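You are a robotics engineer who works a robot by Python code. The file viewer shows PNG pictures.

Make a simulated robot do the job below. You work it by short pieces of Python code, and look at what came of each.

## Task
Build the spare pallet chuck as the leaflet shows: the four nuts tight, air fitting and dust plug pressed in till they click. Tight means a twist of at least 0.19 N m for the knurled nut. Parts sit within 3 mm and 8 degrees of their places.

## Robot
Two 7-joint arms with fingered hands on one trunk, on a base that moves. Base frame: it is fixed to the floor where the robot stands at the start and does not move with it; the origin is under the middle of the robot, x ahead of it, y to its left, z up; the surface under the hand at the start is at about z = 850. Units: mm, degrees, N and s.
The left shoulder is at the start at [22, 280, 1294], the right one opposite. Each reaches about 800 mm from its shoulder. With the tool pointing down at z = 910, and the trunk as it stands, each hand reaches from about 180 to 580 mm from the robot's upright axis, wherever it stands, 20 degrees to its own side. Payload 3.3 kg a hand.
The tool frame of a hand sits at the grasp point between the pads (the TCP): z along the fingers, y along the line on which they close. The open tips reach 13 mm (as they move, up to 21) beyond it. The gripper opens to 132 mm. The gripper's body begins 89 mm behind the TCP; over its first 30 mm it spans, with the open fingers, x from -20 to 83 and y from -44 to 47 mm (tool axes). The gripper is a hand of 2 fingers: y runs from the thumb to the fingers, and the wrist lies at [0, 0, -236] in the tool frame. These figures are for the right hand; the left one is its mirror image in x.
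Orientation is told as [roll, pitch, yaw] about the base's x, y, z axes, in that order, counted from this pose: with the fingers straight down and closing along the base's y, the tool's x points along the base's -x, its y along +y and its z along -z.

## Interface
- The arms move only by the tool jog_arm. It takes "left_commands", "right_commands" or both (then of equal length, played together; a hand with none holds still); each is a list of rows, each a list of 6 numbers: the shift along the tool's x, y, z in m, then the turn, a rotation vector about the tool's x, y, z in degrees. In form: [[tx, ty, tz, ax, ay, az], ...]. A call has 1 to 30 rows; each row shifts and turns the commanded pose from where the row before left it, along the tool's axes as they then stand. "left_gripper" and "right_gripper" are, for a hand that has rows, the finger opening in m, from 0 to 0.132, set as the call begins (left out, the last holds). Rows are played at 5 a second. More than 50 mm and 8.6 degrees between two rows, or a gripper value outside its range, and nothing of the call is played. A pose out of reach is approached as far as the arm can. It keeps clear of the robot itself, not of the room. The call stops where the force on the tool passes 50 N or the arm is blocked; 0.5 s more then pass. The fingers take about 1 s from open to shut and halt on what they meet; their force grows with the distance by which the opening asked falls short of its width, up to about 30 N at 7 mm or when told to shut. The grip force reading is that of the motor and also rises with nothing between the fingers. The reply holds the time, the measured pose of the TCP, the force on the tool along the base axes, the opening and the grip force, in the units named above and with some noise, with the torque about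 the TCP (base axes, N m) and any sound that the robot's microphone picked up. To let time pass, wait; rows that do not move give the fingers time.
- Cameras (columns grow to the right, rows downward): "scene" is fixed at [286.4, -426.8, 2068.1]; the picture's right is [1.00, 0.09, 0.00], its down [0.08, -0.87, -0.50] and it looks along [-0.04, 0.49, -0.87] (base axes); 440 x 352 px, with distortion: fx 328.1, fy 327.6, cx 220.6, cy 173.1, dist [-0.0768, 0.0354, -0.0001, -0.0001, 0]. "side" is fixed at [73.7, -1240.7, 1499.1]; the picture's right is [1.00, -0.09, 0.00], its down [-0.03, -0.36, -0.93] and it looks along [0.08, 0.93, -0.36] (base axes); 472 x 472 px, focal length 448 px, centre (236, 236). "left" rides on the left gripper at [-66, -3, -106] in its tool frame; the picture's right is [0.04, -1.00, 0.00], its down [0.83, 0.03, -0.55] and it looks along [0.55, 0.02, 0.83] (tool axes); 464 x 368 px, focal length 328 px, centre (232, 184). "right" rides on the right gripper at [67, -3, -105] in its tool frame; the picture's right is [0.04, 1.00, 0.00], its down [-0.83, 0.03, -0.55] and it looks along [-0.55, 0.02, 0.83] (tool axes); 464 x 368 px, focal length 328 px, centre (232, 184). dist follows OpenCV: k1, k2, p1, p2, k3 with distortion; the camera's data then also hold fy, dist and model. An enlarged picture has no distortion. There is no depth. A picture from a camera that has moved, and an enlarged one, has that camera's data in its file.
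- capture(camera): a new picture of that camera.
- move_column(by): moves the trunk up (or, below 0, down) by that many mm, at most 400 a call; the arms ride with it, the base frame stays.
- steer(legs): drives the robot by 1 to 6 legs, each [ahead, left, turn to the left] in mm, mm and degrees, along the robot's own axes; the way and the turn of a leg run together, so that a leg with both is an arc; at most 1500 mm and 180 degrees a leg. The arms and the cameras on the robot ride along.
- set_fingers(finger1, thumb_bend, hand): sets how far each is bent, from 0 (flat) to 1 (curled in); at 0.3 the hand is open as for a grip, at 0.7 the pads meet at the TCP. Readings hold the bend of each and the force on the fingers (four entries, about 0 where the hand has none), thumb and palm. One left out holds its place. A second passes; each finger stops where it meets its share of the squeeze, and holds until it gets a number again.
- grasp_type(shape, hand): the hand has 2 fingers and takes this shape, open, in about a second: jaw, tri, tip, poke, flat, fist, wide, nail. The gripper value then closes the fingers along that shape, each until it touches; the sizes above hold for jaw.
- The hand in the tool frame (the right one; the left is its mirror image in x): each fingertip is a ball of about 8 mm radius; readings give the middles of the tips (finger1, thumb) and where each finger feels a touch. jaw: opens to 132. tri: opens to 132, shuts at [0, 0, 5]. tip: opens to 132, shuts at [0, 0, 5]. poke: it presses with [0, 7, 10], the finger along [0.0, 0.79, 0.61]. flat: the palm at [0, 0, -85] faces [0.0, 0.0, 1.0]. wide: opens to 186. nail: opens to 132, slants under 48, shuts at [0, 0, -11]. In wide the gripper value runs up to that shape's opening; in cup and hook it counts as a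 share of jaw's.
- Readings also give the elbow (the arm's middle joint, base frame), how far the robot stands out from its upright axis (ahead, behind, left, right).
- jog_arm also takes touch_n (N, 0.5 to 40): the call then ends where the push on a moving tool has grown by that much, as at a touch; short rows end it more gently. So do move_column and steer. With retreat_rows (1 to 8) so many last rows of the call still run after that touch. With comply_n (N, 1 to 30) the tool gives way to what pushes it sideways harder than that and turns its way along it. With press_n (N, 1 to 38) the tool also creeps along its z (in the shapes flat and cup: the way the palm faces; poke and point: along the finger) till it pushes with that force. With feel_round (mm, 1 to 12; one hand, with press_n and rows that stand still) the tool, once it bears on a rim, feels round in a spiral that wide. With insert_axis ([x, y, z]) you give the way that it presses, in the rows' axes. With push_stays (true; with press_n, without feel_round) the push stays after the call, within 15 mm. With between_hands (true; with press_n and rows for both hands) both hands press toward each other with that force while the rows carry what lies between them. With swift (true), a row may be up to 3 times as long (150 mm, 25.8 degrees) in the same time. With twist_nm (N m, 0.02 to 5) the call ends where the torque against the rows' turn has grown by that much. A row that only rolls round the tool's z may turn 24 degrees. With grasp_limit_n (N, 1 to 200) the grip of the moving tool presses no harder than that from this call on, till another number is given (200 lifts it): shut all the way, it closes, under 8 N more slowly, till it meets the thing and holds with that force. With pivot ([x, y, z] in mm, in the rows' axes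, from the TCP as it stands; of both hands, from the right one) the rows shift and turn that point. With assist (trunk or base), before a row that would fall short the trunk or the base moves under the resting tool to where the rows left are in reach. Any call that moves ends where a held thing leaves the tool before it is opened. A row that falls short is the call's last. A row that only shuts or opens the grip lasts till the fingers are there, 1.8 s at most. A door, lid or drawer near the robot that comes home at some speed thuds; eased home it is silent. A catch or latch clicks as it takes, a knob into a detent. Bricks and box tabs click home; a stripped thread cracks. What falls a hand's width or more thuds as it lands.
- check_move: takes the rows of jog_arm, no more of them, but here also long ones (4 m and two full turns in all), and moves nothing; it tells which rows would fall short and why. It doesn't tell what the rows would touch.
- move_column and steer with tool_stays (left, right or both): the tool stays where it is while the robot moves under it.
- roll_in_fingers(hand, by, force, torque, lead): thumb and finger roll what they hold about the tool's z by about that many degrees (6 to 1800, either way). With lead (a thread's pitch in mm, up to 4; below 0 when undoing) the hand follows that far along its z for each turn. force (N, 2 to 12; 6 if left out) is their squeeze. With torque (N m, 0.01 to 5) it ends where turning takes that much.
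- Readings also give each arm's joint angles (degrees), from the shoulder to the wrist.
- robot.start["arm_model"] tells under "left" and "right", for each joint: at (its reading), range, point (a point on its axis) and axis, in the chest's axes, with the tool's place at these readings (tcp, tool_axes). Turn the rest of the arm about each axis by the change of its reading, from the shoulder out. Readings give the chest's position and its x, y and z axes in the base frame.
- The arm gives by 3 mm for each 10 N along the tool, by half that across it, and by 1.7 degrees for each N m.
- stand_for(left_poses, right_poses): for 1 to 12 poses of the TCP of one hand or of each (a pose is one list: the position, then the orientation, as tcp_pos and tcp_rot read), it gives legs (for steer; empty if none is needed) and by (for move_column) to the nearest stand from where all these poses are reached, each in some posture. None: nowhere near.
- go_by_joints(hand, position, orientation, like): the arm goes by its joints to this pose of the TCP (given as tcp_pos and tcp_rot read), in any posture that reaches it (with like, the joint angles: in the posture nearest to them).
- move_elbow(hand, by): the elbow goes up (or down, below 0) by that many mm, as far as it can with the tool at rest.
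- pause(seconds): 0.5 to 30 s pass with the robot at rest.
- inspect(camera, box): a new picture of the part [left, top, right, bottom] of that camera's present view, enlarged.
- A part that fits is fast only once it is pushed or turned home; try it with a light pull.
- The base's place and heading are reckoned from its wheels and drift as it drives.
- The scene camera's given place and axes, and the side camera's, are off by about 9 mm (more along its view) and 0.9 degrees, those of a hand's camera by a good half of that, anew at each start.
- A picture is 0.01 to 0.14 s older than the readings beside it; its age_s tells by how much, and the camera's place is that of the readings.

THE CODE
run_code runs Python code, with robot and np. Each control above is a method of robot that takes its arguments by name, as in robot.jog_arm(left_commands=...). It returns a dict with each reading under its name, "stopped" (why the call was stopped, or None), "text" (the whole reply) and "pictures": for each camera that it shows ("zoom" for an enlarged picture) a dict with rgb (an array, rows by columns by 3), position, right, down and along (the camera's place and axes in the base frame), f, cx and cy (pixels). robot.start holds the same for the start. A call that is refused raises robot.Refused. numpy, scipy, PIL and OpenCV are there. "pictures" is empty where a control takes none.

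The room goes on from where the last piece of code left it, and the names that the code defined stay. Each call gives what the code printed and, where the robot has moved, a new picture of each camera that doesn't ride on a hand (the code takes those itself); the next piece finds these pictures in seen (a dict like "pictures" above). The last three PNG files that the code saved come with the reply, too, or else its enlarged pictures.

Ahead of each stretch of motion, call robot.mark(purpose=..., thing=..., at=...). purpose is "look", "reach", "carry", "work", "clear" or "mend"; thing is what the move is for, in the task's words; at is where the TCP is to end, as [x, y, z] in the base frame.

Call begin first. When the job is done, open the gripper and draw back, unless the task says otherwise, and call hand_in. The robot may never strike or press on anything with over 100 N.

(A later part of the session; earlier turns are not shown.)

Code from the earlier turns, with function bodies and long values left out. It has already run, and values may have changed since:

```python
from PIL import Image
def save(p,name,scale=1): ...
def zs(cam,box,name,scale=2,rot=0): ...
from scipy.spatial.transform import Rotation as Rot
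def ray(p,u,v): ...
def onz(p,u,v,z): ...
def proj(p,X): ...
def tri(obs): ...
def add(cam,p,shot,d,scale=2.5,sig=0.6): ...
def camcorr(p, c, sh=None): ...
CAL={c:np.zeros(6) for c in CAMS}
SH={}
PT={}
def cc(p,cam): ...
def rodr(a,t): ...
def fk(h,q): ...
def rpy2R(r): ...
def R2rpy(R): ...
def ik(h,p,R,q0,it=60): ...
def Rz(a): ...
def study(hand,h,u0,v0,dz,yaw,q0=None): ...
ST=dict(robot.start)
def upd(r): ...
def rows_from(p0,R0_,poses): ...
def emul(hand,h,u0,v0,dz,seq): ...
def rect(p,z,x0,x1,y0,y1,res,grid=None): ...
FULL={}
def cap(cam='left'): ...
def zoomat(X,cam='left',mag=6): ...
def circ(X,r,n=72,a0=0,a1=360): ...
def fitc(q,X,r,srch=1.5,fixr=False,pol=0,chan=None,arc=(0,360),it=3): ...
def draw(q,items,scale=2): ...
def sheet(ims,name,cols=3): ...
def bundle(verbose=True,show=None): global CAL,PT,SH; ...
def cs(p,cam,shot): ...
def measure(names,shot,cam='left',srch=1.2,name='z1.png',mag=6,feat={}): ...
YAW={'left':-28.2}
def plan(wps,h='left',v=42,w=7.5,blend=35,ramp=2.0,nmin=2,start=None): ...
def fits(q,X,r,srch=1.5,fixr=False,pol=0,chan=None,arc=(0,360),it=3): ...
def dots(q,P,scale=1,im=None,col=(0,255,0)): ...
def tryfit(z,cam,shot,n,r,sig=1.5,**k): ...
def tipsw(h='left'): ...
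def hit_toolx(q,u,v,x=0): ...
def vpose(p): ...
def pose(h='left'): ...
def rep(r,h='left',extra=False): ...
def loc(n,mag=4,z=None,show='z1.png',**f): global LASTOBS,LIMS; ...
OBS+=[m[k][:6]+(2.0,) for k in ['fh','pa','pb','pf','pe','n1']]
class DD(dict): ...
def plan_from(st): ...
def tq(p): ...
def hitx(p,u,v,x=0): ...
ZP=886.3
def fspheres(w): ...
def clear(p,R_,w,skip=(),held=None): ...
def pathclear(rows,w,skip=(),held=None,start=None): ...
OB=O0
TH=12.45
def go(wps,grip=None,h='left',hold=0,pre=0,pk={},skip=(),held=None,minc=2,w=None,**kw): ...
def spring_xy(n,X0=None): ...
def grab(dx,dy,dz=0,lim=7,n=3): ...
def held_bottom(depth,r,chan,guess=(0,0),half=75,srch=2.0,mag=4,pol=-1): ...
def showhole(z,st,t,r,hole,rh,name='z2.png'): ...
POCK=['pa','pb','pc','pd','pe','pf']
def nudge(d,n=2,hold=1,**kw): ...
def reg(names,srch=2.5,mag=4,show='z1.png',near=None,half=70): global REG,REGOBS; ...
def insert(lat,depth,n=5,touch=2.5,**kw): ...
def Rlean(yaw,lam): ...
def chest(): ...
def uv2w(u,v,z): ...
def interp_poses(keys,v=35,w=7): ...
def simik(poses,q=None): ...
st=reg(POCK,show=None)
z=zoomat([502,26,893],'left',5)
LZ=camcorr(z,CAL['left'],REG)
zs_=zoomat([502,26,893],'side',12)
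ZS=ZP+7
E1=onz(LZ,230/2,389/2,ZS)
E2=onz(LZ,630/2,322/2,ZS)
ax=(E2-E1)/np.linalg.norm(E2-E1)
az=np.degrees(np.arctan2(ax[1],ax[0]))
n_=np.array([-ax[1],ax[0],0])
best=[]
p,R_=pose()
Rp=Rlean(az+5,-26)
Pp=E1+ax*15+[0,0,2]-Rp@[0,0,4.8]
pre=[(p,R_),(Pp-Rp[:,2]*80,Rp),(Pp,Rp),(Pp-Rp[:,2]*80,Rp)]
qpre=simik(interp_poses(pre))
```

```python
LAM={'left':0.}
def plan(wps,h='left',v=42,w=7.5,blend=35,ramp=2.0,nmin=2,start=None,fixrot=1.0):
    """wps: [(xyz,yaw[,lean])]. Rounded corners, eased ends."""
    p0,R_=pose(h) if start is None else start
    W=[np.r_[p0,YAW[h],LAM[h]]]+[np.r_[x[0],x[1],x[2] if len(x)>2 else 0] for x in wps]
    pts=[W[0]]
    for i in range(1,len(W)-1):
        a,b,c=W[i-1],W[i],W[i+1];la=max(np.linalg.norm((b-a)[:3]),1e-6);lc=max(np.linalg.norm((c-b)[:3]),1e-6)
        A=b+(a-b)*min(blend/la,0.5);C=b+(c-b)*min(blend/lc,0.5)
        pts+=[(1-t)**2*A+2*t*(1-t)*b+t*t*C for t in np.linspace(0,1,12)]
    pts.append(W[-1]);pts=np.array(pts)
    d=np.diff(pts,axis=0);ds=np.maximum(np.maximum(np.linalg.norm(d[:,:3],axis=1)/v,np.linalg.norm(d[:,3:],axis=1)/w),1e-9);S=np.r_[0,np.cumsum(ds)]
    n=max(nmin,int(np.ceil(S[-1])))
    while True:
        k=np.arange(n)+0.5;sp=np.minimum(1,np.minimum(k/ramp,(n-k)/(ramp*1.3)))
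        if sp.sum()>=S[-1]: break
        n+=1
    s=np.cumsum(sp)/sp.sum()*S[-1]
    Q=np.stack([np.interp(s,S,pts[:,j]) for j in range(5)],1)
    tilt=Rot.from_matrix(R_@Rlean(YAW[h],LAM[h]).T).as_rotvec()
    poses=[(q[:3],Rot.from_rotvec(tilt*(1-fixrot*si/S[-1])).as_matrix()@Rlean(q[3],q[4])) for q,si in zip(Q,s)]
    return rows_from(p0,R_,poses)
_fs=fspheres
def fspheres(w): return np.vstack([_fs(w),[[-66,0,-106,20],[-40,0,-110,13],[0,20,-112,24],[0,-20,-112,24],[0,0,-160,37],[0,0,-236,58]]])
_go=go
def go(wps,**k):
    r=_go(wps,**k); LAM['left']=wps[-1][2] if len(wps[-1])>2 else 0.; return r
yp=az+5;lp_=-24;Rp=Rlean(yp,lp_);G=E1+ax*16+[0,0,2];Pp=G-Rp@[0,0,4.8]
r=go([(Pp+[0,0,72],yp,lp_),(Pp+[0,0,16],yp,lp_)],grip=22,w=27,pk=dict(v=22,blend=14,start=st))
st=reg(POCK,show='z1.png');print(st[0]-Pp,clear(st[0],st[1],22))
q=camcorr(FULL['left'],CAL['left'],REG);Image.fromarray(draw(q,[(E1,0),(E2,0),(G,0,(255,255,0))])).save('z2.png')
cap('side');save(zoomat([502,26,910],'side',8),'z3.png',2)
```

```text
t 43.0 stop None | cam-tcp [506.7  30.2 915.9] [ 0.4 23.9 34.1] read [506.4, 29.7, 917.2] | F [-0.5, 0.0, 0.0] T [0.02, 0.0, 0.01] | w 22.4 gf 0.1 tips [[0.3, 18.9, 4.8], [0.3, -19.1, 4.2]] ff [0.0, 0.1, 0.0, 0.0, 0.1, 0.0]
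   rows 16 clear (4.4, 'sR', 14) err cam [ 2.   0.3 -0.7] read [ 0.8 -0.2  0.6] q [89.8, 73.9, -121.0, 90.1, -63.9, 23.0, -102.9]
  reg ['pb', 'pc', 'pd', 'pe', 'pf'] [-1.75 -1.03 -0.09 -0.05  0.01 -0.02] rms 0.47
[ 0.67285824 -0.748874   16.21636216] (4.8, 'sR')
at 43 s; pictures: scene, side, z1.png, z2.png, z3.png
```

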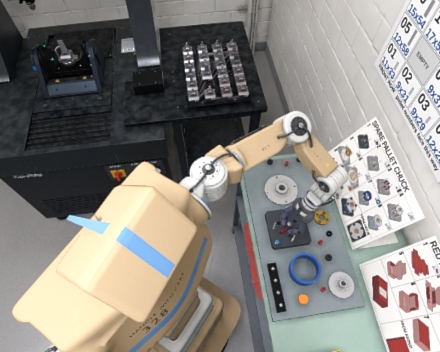

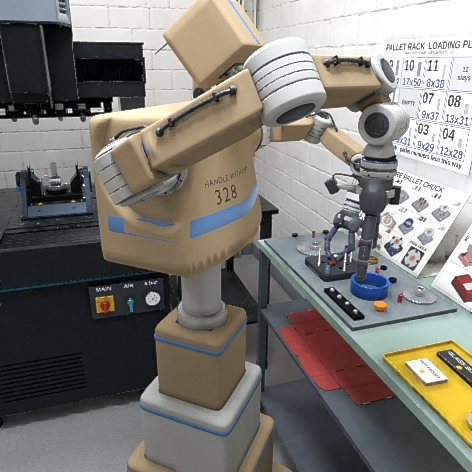

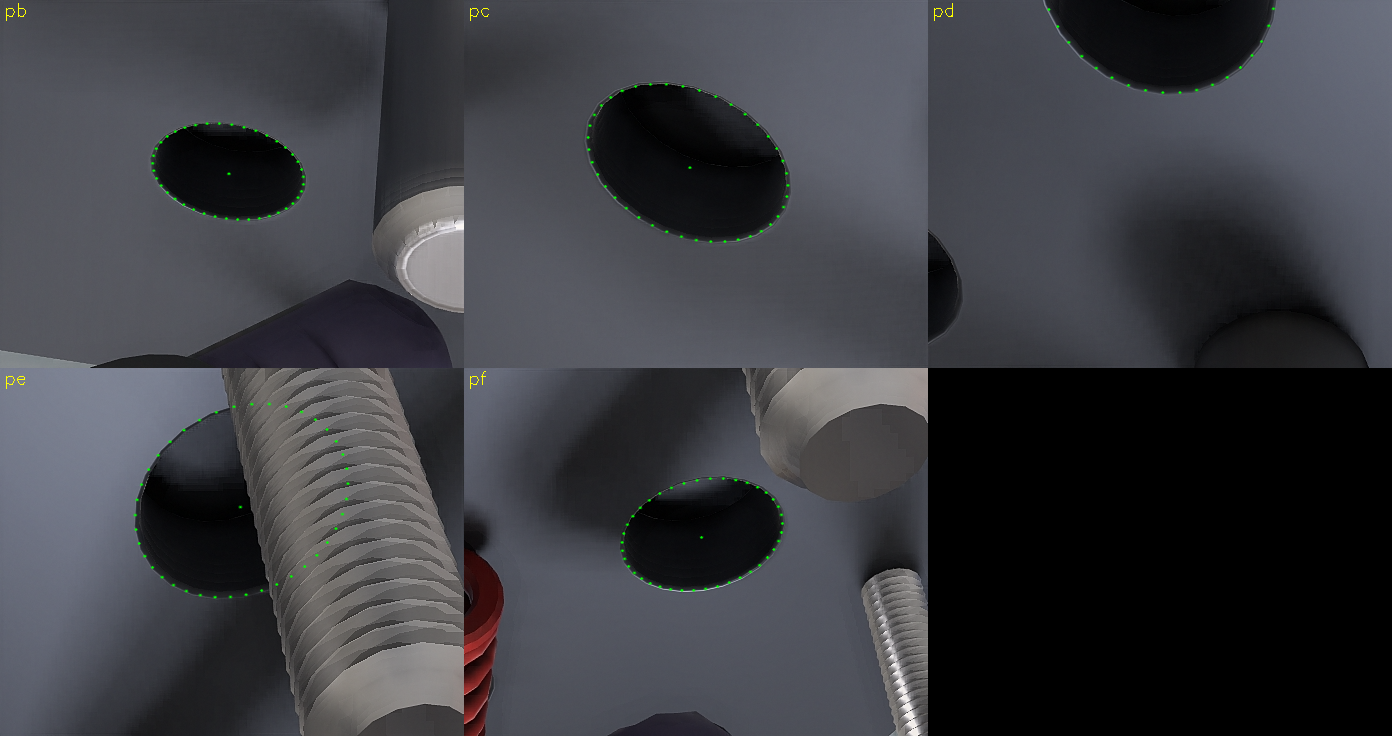

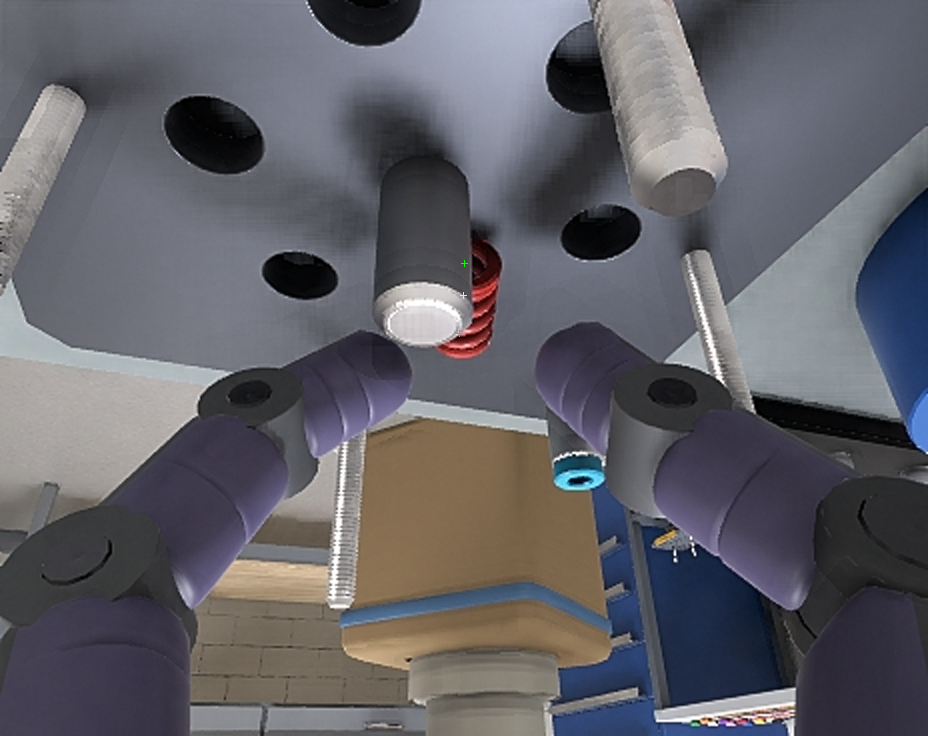

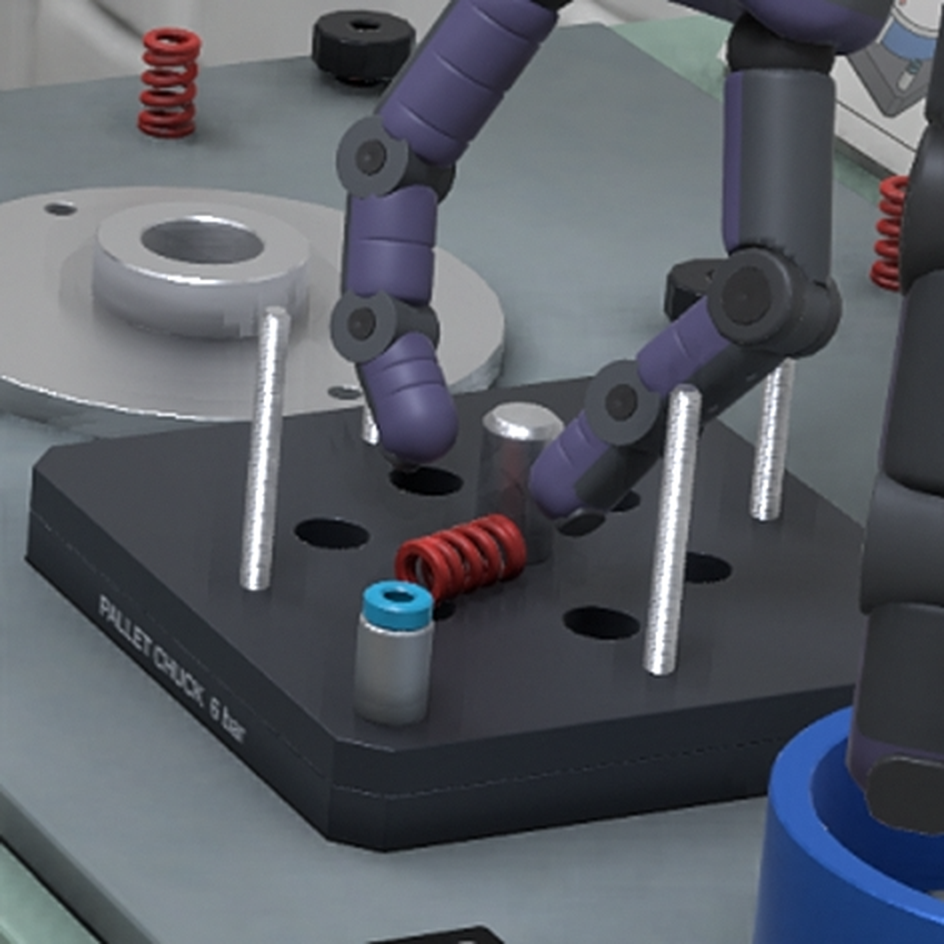

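```python
SH['l6']=REG.copy()
OBS+=[('left',z,'l6',n,uv[0],uv[1],2.5) for n,z,uv in REGOBS if n in('pb','pc','pf')]
e=Pp-st[0]
r=insert(e*0.8,-e[2]+1.5,n=7,touch=2.0)
st=reg(['pb','pc','pf'],show=None);print(st[0]-Pp,clear(st[0],st[1],22,skip=('plate',)),'tip centres',[(st[0]+st[1]@t_).round(1) for t_ in ST['left_fingertips']],G)
cap('side');save(zoomat([502,26,900],'side',12),'z3.png',2);save(zoomat(G,'left',2.5),'z2.png',2)
```

```text
t 44.9 stop None | cam-tcp [507.2  30.4 899. ] [ 0.4 23.9 34.2] read [506.4, 30.1, 899.5] | F [1.1, 0.7, 0.3] T [-0.03, 0.0, 0.02] | w 22.4 gf 0.1 tips [[0.3, 18.9, 4.8], [0.3, -19.1, 4.2]] ff [0.0, 0.0, 0.0, 0.1, 0.0, 0.0]
  reg ['pb', 'pc', 'pf'] [-2.95 -0.9  -0.37 -0.06  0.01 -0.06] rms 0.67
[-0.11276277 -0.33503128 -0.97077796] (4.8, 'sR') tip centres [array([491.7,  44. , 894.6]), array([513.1,  12.6, 894.9])] [502.63191512  28.78555996 895.3       ]
at 45 s; pictures: scene, side, z3.png, z2.png
```

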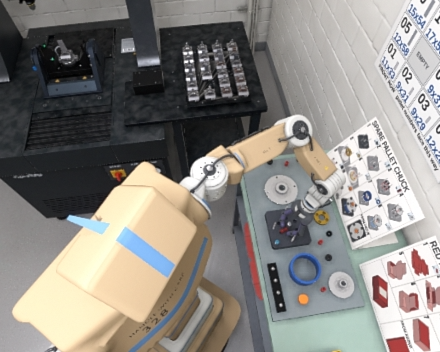

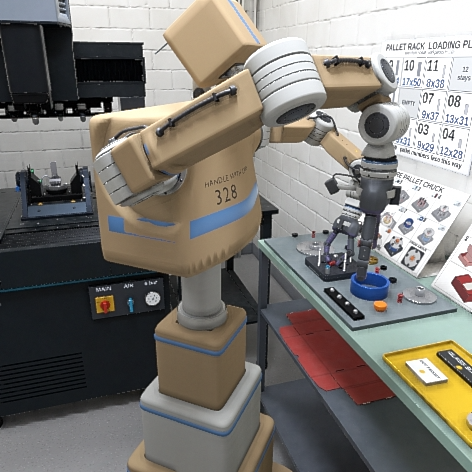

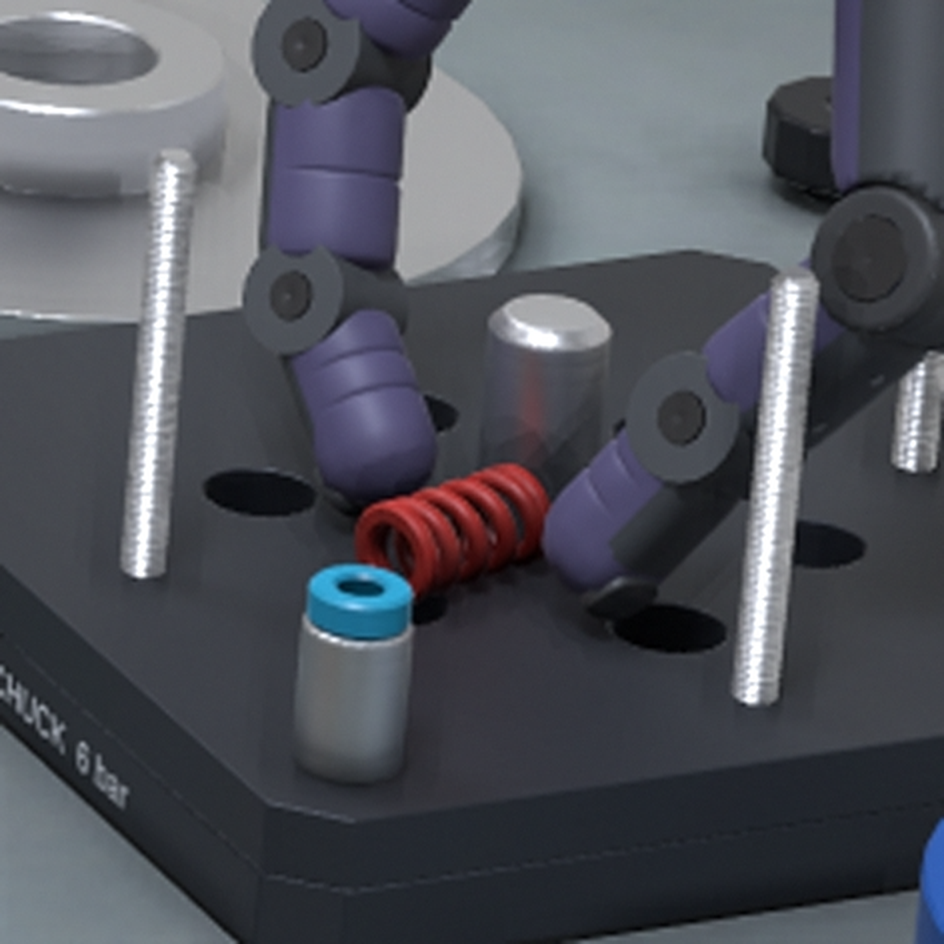

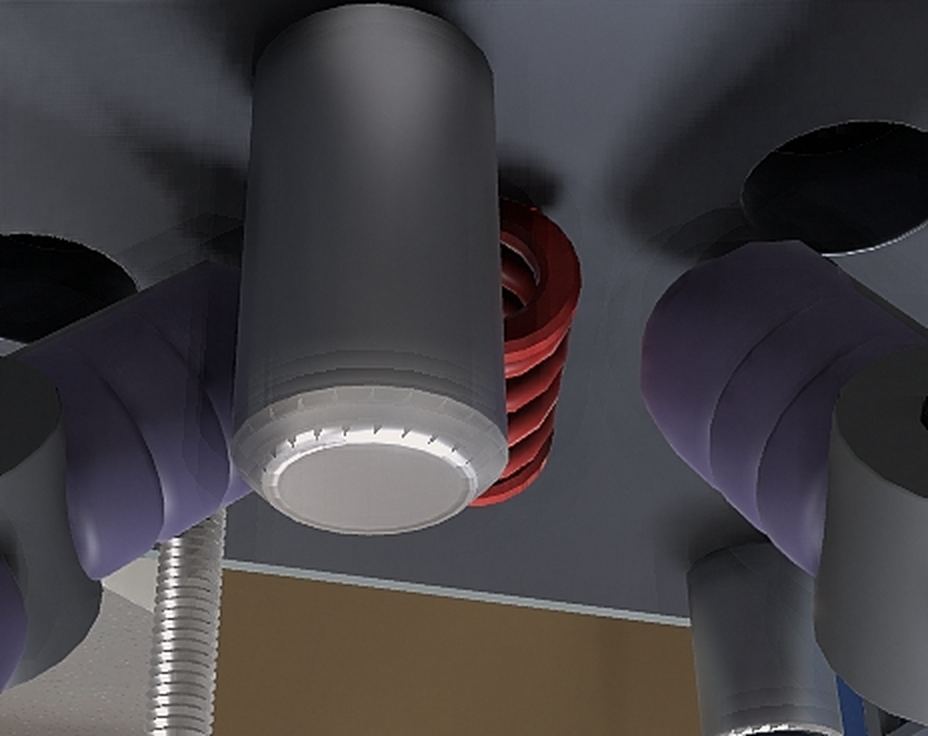

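```python
r=insert([0,0],5,n=5,touch=1.5)
st=reg(['pb','pc','pf'],show=None);print(st[0]-Pp,'tip centres',[(st[0]+st[1]@t_).round(1) for t_ in ST['left_fingertips']],G)
cap('side');z=zoomat([502,26,900],'side',12)
Image.fromarray(draw(cc(z,'side'),[(st[0]+st[1]@t_,0,(255,255,0)) for t_ in ST['left_fingertips']]+[(np.r_[(st[0]+st[1]@t_)[:2],ZP],2) for t_ in ST['left_fingertips']]+[(PT['pf'],7.7)])).save('z3.png')
```

```text
t 46.0 stop stopped in row 3 (left hand): the force on the tool changed by as much as was asked; the commanded pose now lies on the row's line, as far along as the tool got | cam-tcp [504.1  31.1 897.9] [ 0.4 23.9 34.1] read [505.1, 31.4, 899.6] | F [0.4, -0.5, -0.9] T [-0.01, 0.03, 0.05] | w 22.4 gf 0.0 tips [[0.3, 18.9, 4.8], [0.3, -19.1, 4.2]] ff [0.2, 0.0, 0.0, 0.1, 0.0, 0.1]
   >> stopped in row 3 (left hand): the force on the tool changed by as much as was asked; the commanded pose now lies on the row's line, as far along as the tool got
  reg ['pb', 'pc', 'pf'] [-1.16 -0.84  0.25 -0.05  0.01 -0.03] rms 0.36
[-1.40278912  0.38774221 -1.49797718] tip centres [array([490.4,  44.7, 894. ]), array([511.8,  13.3, 894.4])] [502.63191512  28.78555996 895.3       ]
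at 46 s; pictures: scene, side, z3.png
```

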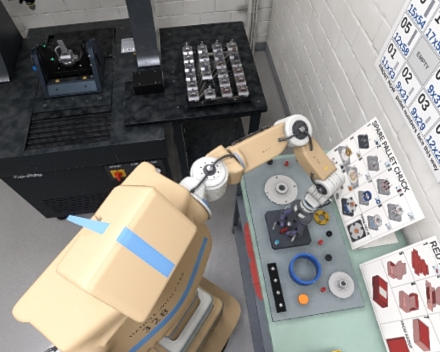

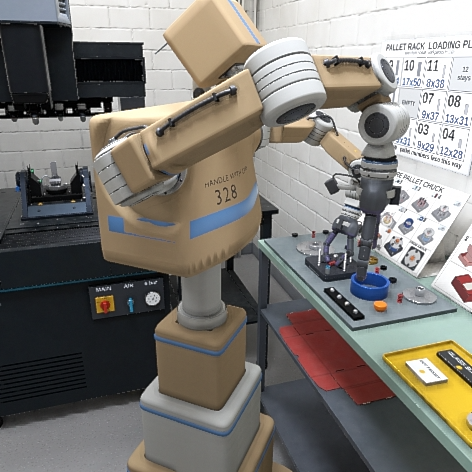

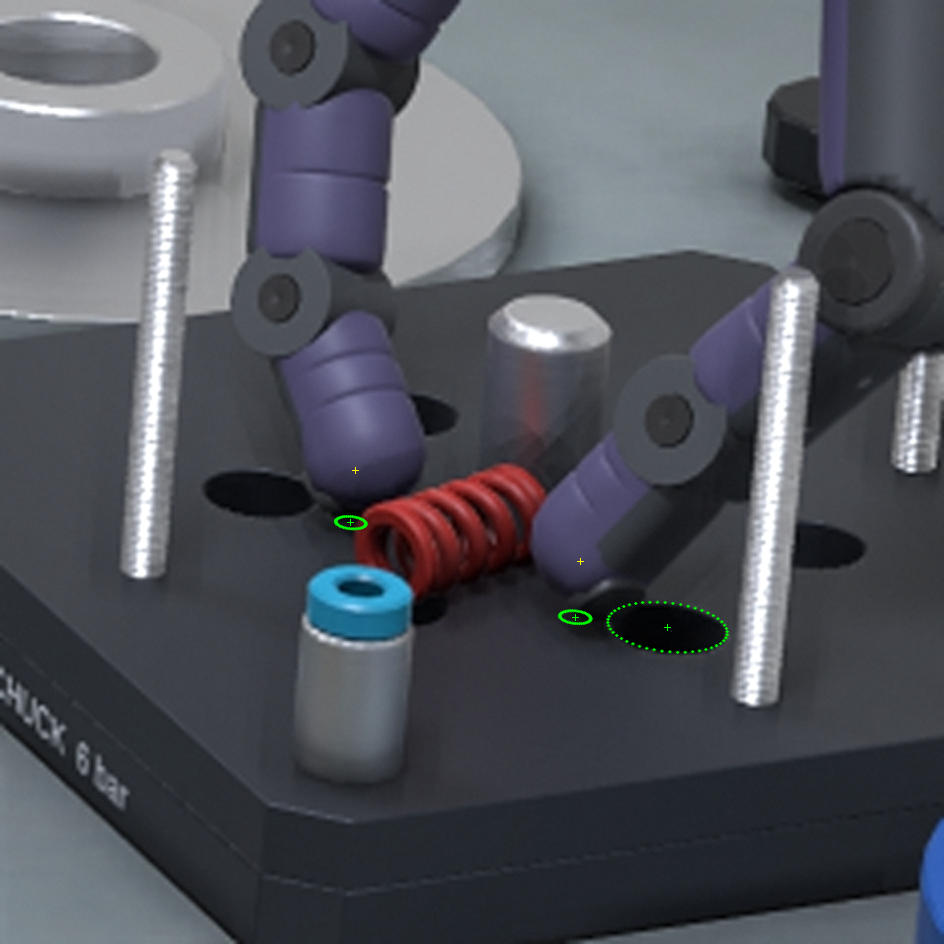

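```python
r=rep(robot.jog_arm(left_commands=[[0.]*6]*4,left_gripper=0,grasp_limit_n=7))
cap('side');save(zoomat([502,26,900],'side',12),'z3.png',2);save(zoomat(G,'left',2.5),'z2.png',2)
```

```text
t 47.9 stop None | cam-tcp [503.2  29.9 898.5] [ 0.3 23.8 34.1] read [504.2, 29.4, 898.9] | F [0.0, -0.6, 2.4] T [-0.03, 0.02, 0.02] | w 9.9 gf 6.7 tips [[-0.2, 9.9, 5.0], [0.0, -12.5, 4.3]] ff [5.0, 0.0, 0.0, 0.0, 5.3, 0.1]
   >> left_mean force: [-0.02, 0.05, 1.47]
   >> left_touch: [[0.4, 5.1, 6.6], [-1.1, -8.3, 6.2]]
at 48 s; pictures: scene, side, z3.png, z2.png
```

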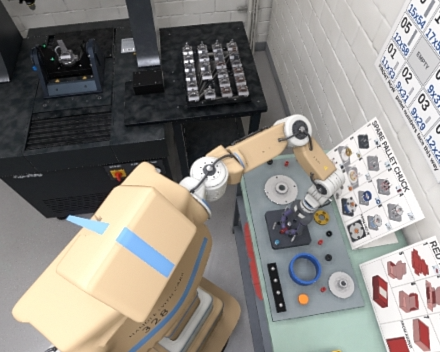

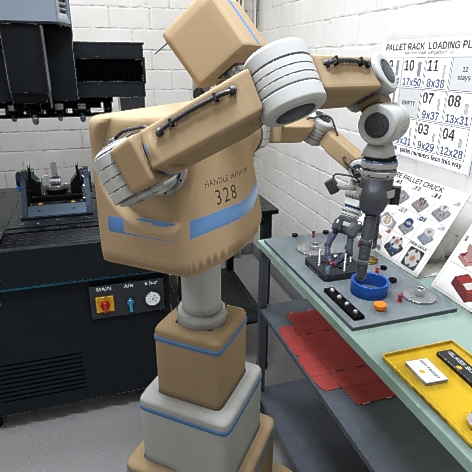

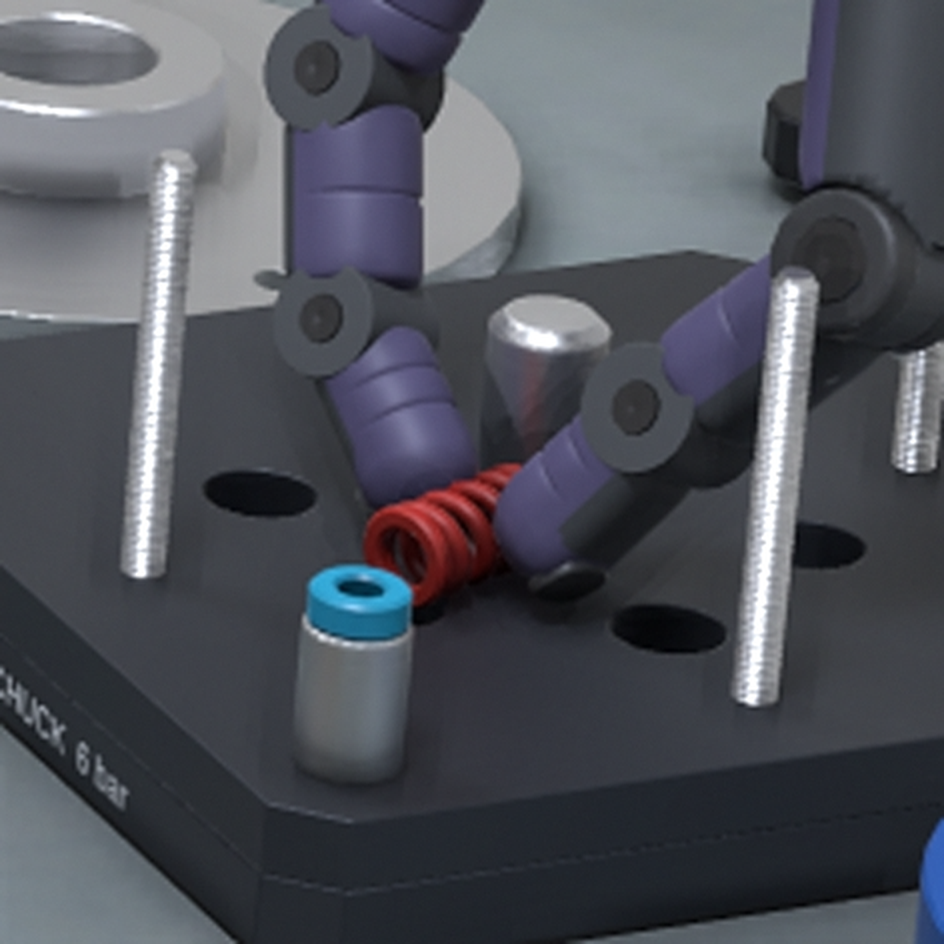

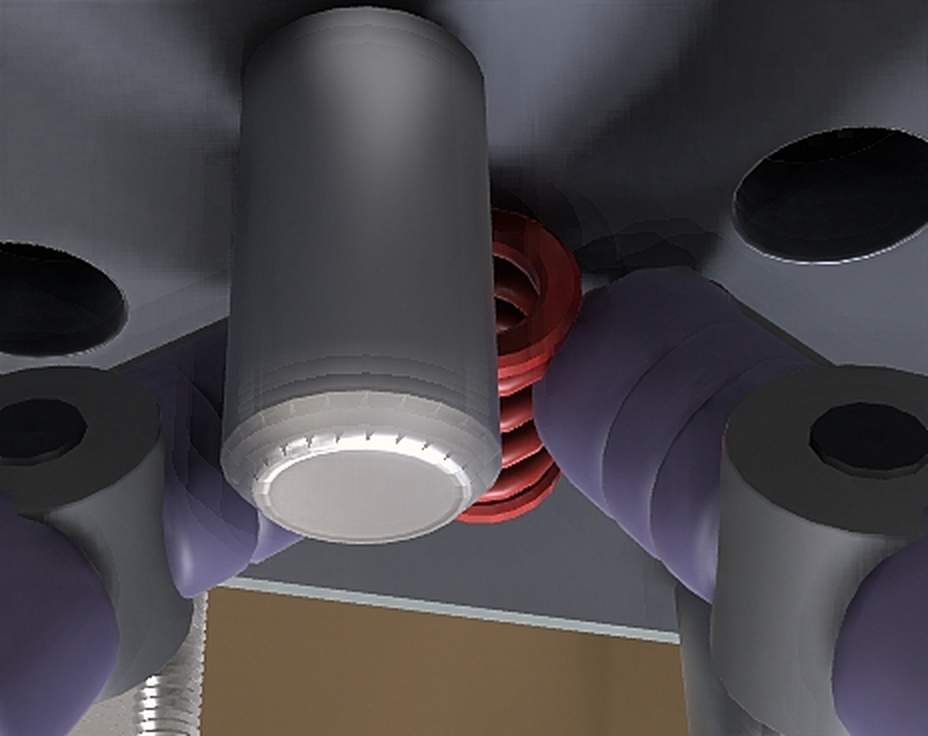

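```python
p,R_=pose()
r=go([(p+[0,0,72],yp,lp_)],skip=('plate',),minc=1,pk=dict(v=16,ramp=3,fixrot=0))
p,R_=pose();z=zoomat(p+R_@[0,0,6],'left',3.5);save(z,'z2.png',2);HZ=tq(z)
cap('side');save(zoomat(p,'side',12),'z3.png',2)
```

```text
t 49.2 stop stopped in row 4 (left hand): the held thing left the tool; the commanded pose is now the measured one | cam-tcp [504.5  32.3 914.6] [ 0.4 24.  34.1] read [505.5, 30.2, 914.4] | F [-0.5, -0.2, 0.2] T [-0.01, 0.03, -0.01] | w 0.0 gf 5.2 tips [[0.5, 6.5, 5.1], [-0.4, -8.0, 4.7]] ff [0.1, 0.0, 0.0, 0.1, 0.1, 0.0]
   >> stopped in row 4 (left hand): the held thing left the tool; the commanded pose is now the measured one
   rows 8 clear (4.0, 'post', 0) err cam [  1.3   2.4 -55.9] read [  1.3   0.8 -56.5] q [88.7, 74.5, -119.8, 90.7, -63.9, 22.3, -102.8]
at 49 s; pictures: scene, side, z2.png, z3.png
```

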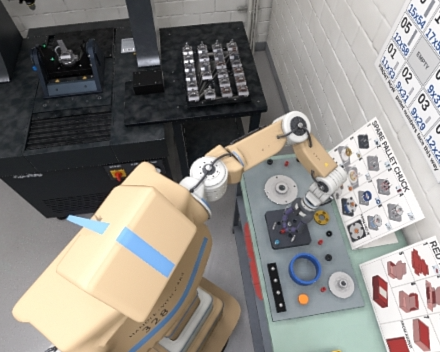

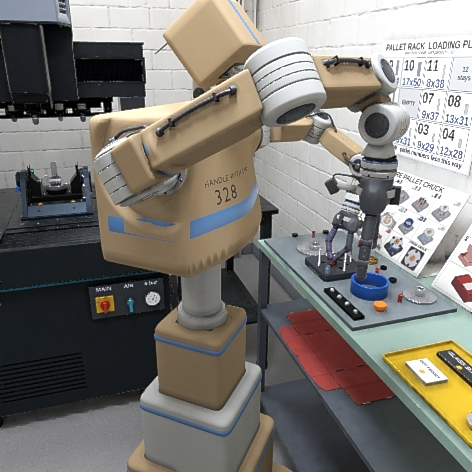

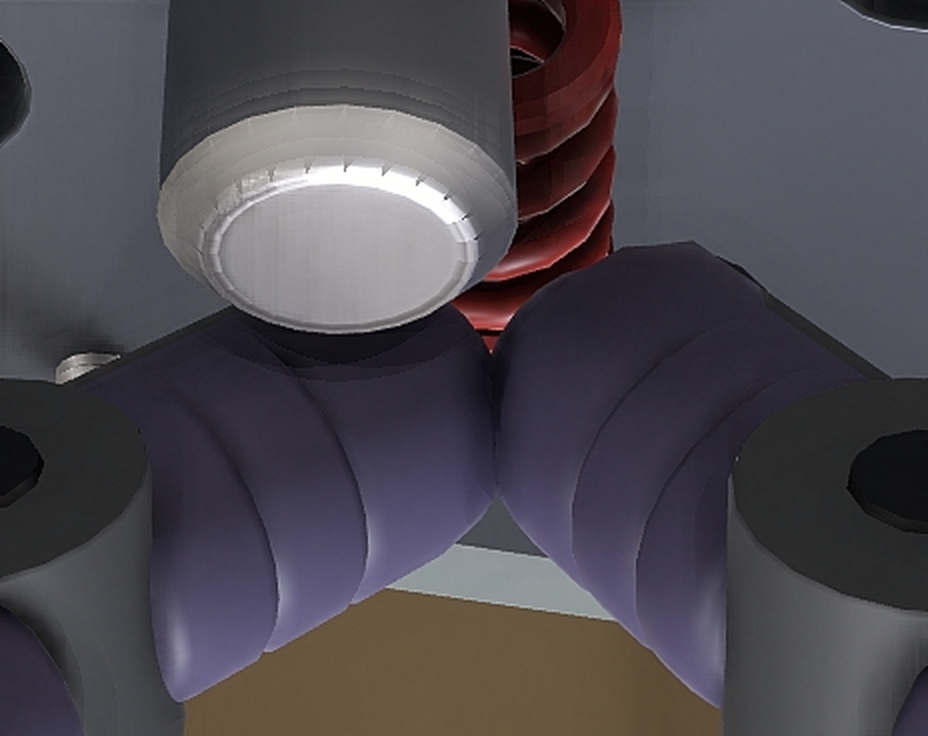

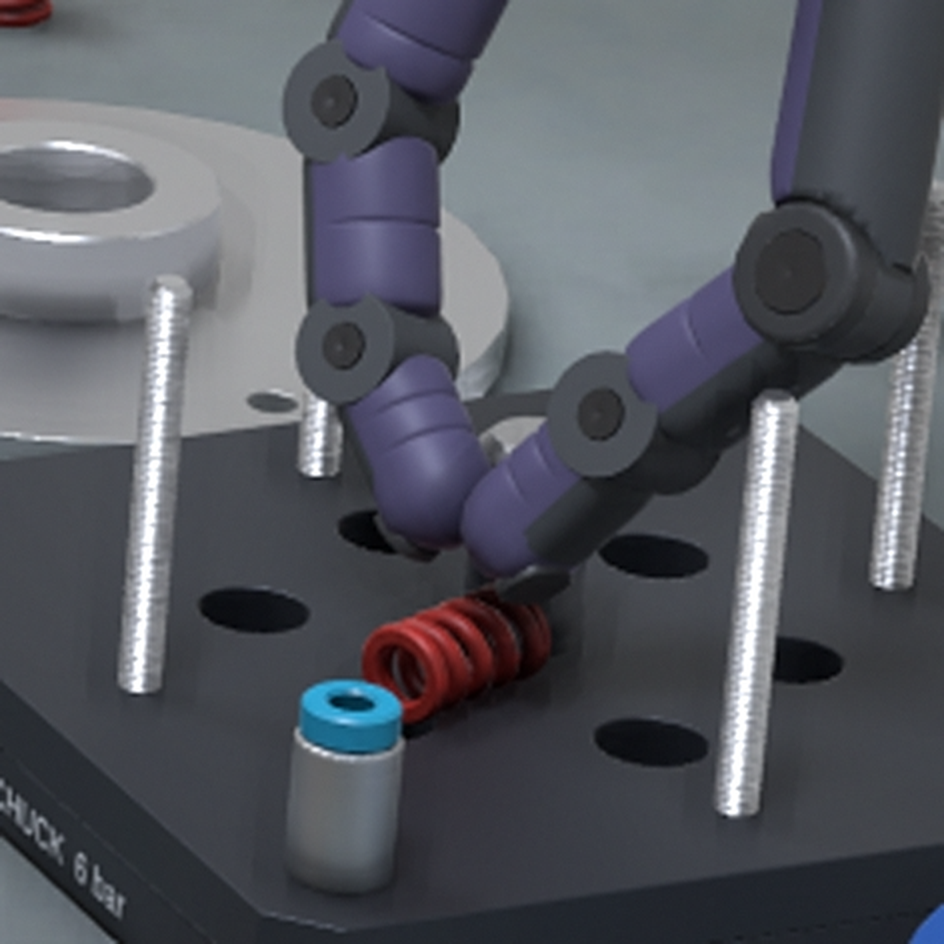

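```python
p,R_=pose()
r=go([(p+[0,0,45],yp,lp_),(np.array([503,28,985]),yp+4,-8)],pk=dict(v=22,blend=15))
r=rep(robot.grasp_type(shape='nail',hand='left'))
r=rep(robot.jog_arm(left_commands=[[0.]*6]*3,left_gripper=0.024))
st=reg(POCK,show=None)
save(FULL['left'],'z1.png',2)
z=zoomat([502,26,893],'left',5);save(z,'z2.png',2);LZ=camcorr(z,CAL['left'],REG)
cap('side');SZ=zoomat(st[0]+[0,0,15],'side',8);save(SZ,'z3.png',2)
```

```text
t 50.9 stop None | cam-tcp [502.8  27.3 985.1] [-0.1  7.7 38.3] read [503.0, 27.2, 986.1] | F [0.3, -0.7, -0.6] T [0.0, -0.01, -0.01] | w 0.0 gf 7.1 tips [[0.3, 4.8, 4.0], [0.4, -6.6, 4.4]] ff [0.0, 0.0, 0.2, 0.0, 0.1, 0.0]
   rows 7 clear (3.4, 'post', 0) err cam [-0.2 -0.7  0.1] read [-1.   1.3  1.3] q [101.5, 84.5, -110.9, 118.9, -79.3, 3.6, -79.9]
t 51.8 stop None | cam-tcp [502.1  27.4 984.2] [-0.1  7.9 38.2] read [502.8, 26.9, 985.9] | F [-0.5, -0.3, -1.4] T [-0.02, -0.03, 0.0] | w 125.3 gf 0.0 tips [[0.8, 71.2, 7.3], [0.1, -72.3, 6.8]] ff [0.1, 0.0, 0.0, 0.0, 0.0, 0.1]
t 54.6 stop None | cam-tcp [502.1  27.4 984.2] [-0.1  7.9 38.2] read [502.8, 26.9, 985.9] | F [0.2, 0.4, 0.0] T [0.01, -0.03, 0.03] | w 23.5 gf 0.1 tips [[-0.9, 19.7, -10.4], [-0.6, -20.8, -10.5]] ff [0.0, 0.0, 0.0, 0.0, 0.0, 0.2]
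   >> left_mean force: [-0.05, -0.06, 0.12]
  reg ['pb', 'pc', 'pf'] [-0.5  -1.    0.17 -0.03  0.02 -0.05] rms 0.34
at 55 s; pictures: scene, side, z1.png, z2.png, z3.png
```

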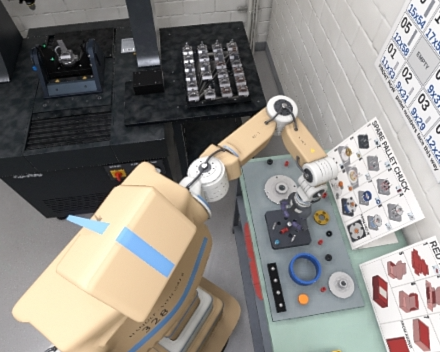

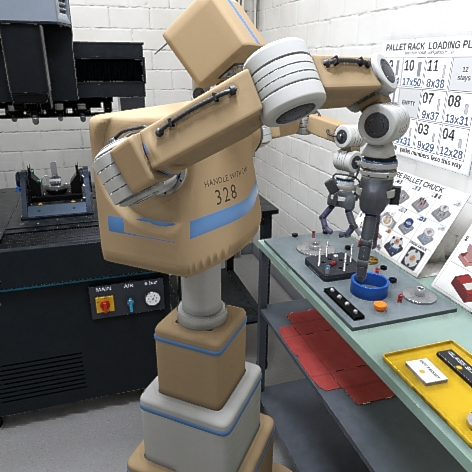

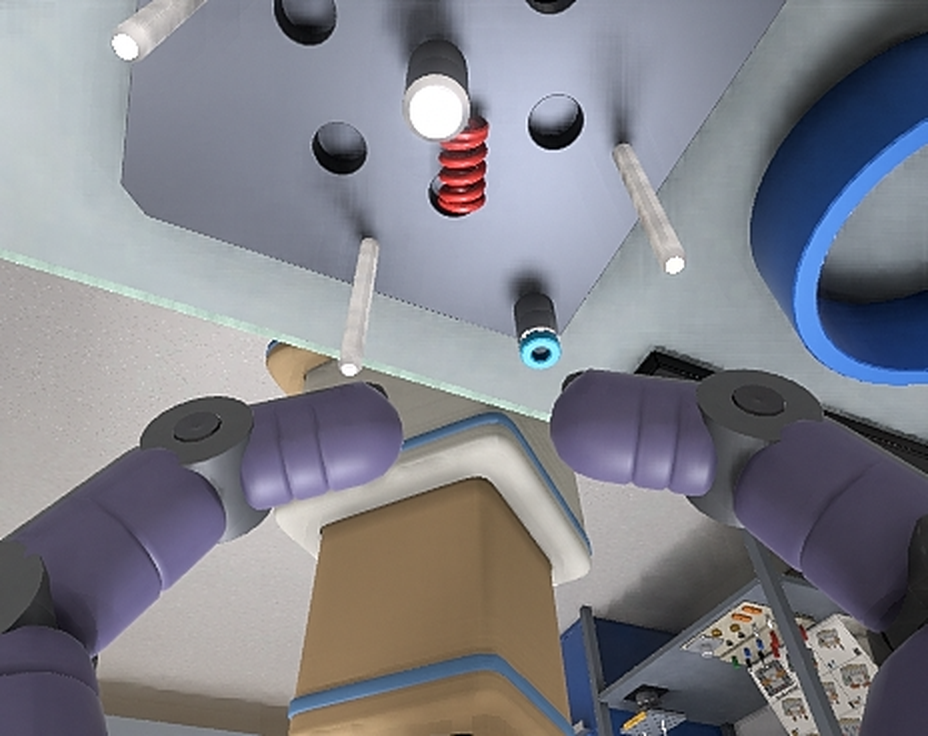

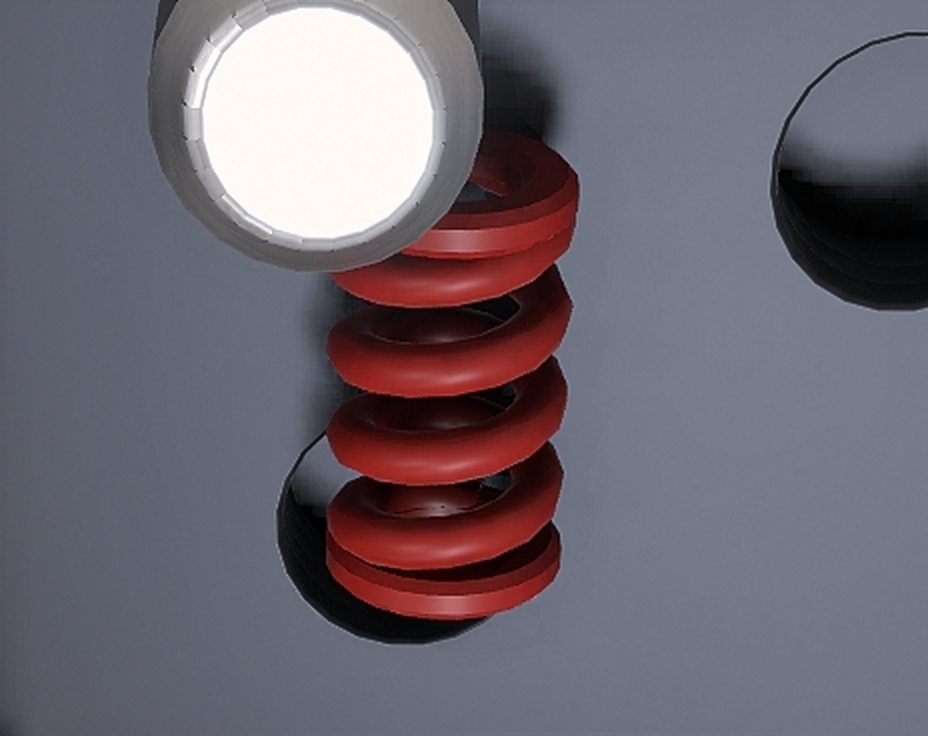

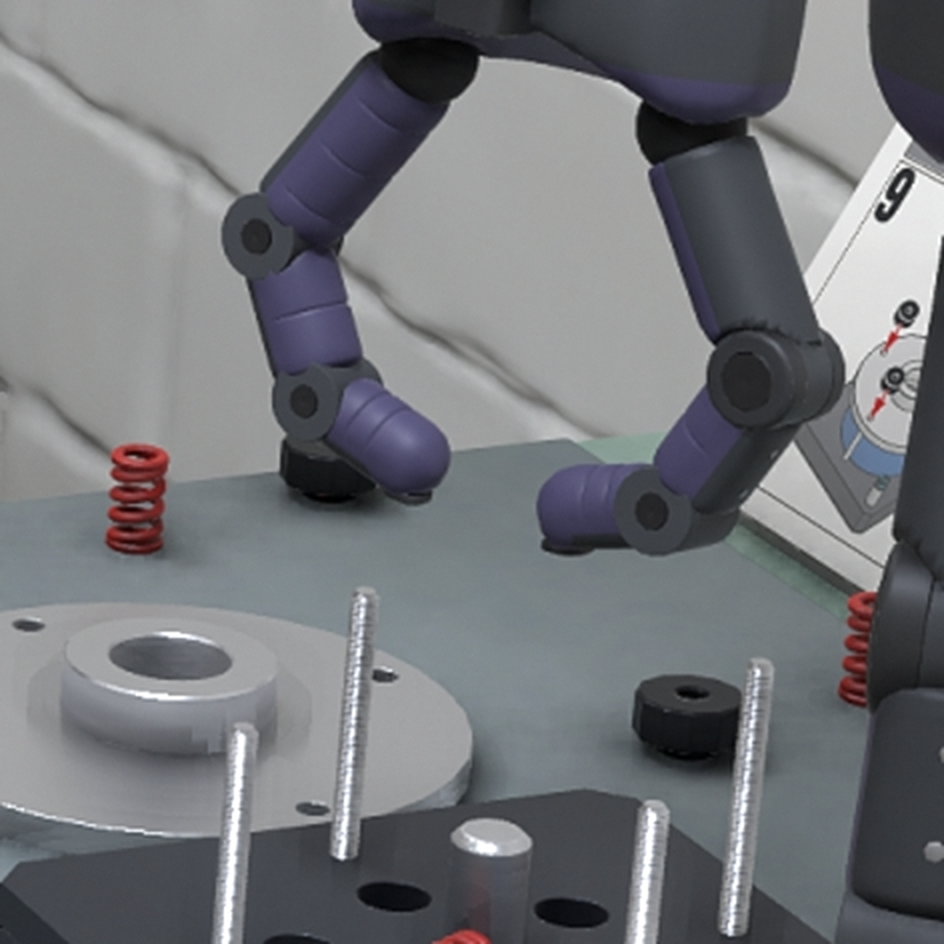

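```python
LN=FULL['left']
print([hitx(LN,u/2,v/2,-11).round(1) for u,v in[(197,426),(758,400),(-15,575)]],[hitx(LN,u/2,v/2,0).round(1) for u,v in[(403,430),(551,418),(386,390),(563,384)]])
q=cc(SZ,'side');p,R_=st
def hit_plane(q,u,v,x):
    o,d=ray(q,u,v);o=R_.T@(o-p);d=R_.T@d;return (o+d*(x-o[0])/d[0]).round(1)
print('side caps',[hit_plane(q,u/2,v/2,11) for u,v in[(304,400),(255,236),(652,511),(744,378)]],'nails',[hit_plane(q,u/2,v/2,0) for u,v in[(432,497),(545,545)]])
E1=onz(LZ,443/2,562/2,ZS);E2=onz(LZ,455/2,186/2,ZS);ax=(E2-E1)/np.linalg.norm(E2-E1);az=np.degrees(np.arctan2(ax[1],ax[0]));print(E1,E2,np.linalg.norm(E2-E1),az)
n_=np.array([-ax[1],ax[0],0])
for k in('post','sN','sR','sL','fit'): c=np.r_[OB[k][0],ZS]-E1;print(k,round(c@ax,1),round(c@n_,1))
SHAPE='nail'
def _fn(w):
    t=w/2+8.2;J=np.array([[t,-10.5,8.3],[t+23,-19,10.8],[t*0.6+46,-47,12.5],[28,-92,16]])
    S=np.vstack([J[i]+(J[i+1]-J[i])*s for i in range(3) for s in np.linspace(0,1,7)])
    return np.vstack([np.c_[0*S[:,0],sg*S[:,0],S[:,1],S[:,2]] for sg in(1,-1)])
def fspheres(w): return np.vstack([_fn(w) if SHAPE=='nail' else _fs(w),[[-66,0,-106,20],[-40,0,-110,13],[0,20,-112,24],[0,-20,-112,24],[0,0,-160,37],[0,0,-236,58]]])
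for SHAPE in('jaw','nail'):
  for s in(12,14,16,18):
    out=[]
    for dy in(-25,-20,-15,10,15,20,25,30):
        R_=Rlean(az+dy,0);P=E1+ax*s+[0,0,1.5]-R_@[0,0,4.8 if SHAPE=='jaw' else -10.5]
        out.append((dy,min(clear(P+[0,0,k],R_,23,skip=('plate',)) for k in range(0,70,4))))
    print(SHAPE,s,out)
```

```text
[array([-11. ,  38.1, -24.9]), array([-11. , -39.9, -23.9]), array([-11. ,  53. , -49.6])] [array([  0. ,  11.2, -13.9]), array([  0. , -13. , -12.2]), array([ 0. , 14.9, -2.6]), array([  0. , -16.2,  -2.8])]
side caps [array([ 11. ,  38.7, -22. ]), array([ 11. ,  56.2, -51.3]), array([ 11. , -42.5, -21.5]), array([ 11. , -56.8, -51.6])] nails [array([ 0. , 13. , -7.8]), array([  0. , -14. ,  -5.4])]
[491.03478869  19.31957958 893.3       ] [509.70007591  31.93238752 893.3       ] 22.527225101970853 34.04831325391395
post 34.3 7.4
sN -19.8 28.8
sR 12.8 -46.6
sL 55.6 61.6
fit -43.7 -26.4
jaw 12 [(-25, (1.2, 'post')), (-20, (1.5, 'sR')), (-15, (-2.5, 'sR')), (10, (-8.1, 'sR')), (15, (-4.1, 'sR')), (20, (-0.1, 'sR')), (25, (1.9, 'sN')), (30, (-1.7, 'sN'))]
jaw 14 [(-25, (-0.4, 'post')), (-20, (-0.5, 'sR')), (-15, (-4.5, 'sR')), (10, (-6.2, 'sR')), (15, (-2.1, 'sR')), (20, (1.9, 'sR')), (25, (3.6, 'sN')), (30, (-0.2, 'sN'))]
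jaw 16 [(-25, (-1.9, 'post')), (-20, (-2.4, 'sR')), (-15, (-6.5, 'sR')), (10, (-4.2, 'sR')), (15, (-0.1, 'sR')), (20, (3.8, 'sR')), (25, (5.3, 'sN')), (30, (1.4, 'sN'))]
jaw 18 [(-25, (-3.3, 'post')), (-20, (-4.4, 'sR')), (-15, (-8.4, 'sR')), (10, (-2.2, 'sR')), (15, (1.9, 'sR')), (20, (5.8, 'sR')), (25, (7.0, 'sN')), (30, (3.0, 'sN'))]
nail 12 [(-25, (1.2, 'post')), (-20, (0.6, 'sR')), (-15, (-3.5, 'sR')), (10, (-9.1, 'sR')), (15, (-5.1, 'sR')), (20, (-1.0, 'sR')), (25, (1.6, 'sN')), (30, (-1.8, 'sN'))]
nail 14 [(-25, (-0.4, 'post')), (-20, (-1.4, 'sR')), (-15, (-5.5, 'sR')), (10, (-7.1, 'sR')), (15, (-3.1, 'sR')), (20, (1.0, 'sR')), (25, (3.0, 'sN')), (30, (-0.7, 'sN'))]
nail 16 [(-25, (-1.8, 'post')), (-20, (-3.4, 'sR')), (-15, (-7.5, 'sR')), (10, (-5.1, 'sR')), (15, (-1.1, 'sR')), (20, (3.0, 'sR')), (25, (4.6, 'sN')), (30, (0.6, 'sN'))]
nail 18 [(-25, (-3.1, 'post')), (-20, (-5.4, 'sR')), (-15, (-9.5, 'sR')), (10, (-3.1, 'sR')), (15, (0.9, 'sR')), (20, (5.0, 'sR')), (25, (6.1, 'sN')), (30, (2.0, 'sN'))]
at 55 s; pictures: none, as the robot has not moved
```

```python
SHAPE='nail';yp=az+23;Rp=Rlean(yp,0);G=E1+ax*15+[0,0,1.2];Pp=G-Rp@[-0.5,-0.5,-10.5]
r=go([(np.r_[Pp[:2],962],yp),(np.r_[Pp[:2],950],yp)],pk=dict(v=16,blend=8,start=st),minc=2)
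st=reg(POCK,show=None);print(st[0]-Pp)
r=go([(np.r_[Pp[:2],935],yp),(np.r_[Pp[:2],902],yp)],pk=dict(v=14,blend=8,start=st),minc=1.5,touch_n=4)
st=reg(POCK,show=None);print(st[0]-Pp,clear(st[0],st[1],24))
q=camcorr(FULL['left'],CAL['left'],REG);Image.fromarray(draw(q,[(E1,0),(E2,0),(G,0,(255,255,0))])).save('z2.png')
cap('side');save(zoomat([502,26,910],'side',8),'z3.png',2)
```

```text
t 56.3 stop None | cam-tcp [502.3  27.7 951.5] [ 0.2 -0.3 56.9] read [503.7, 26.6, 951.8] | F [0.2, -0.2, 0.2] T [-0.02, -0.02, -0.01] | w 23.4 gf 0.0 tips [[-0.9, 19.7, -10.4], [-0.6, -20.8, -10.5]] ff [0.0, 0.0, 0.1, 0.0, 0.0, 0.0]
   rows 6 clear (16.6, 'sN', 5) err cam [-1.1 -0.8  1.8] read [-0.4 -1.5  0.4] q [94.9, 81.1, -113.3, 123.5, -73.9, -10.0, -54.2]
  reg ['pb', 'pc', 'pe', 'pf'] [-0.13 -1.35 -0.31 -0.02 -0.   -0.07] rms 0.36
[-0.68413836 -1.1954404  67.2602476 ]
t 58.9 stop None | cam-tcp [504.4  28.4 901. ] [-0.3 -0.  57.3] read [505.3, 28.2, 901.4] | F [-0.3, -0.4, -0.2] T [0.02, 0.0, 0.03] | w 23.4 gf 0.0 tips [[-0.9, 19.7, -10.4], [-0.6, -20.8, -10.5]] ff [0.0, 0.0, 0.0, 0.0, 0.1, 0.1]
   rows 6 clear (5.7, 'sR', 3) err cam [ 1.4 -0.5 -1.3] read [ 0.9  0.4 -1.1] q [89.1, 77.6, -120.8, 116.9, -60.6, -14.5, -59.2]
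  reg ['pa', 'pb', 'pc', 'pe', 'pf'] [-0.65 -0.9  -0.09 -0.06  0.   -0.07] rms 0.68
[ 0.88224586 -0.14732082 16.913816  ] (6.5, 'sR')
at 59 s; pictures: scene, side, z2.png, z3.png
```

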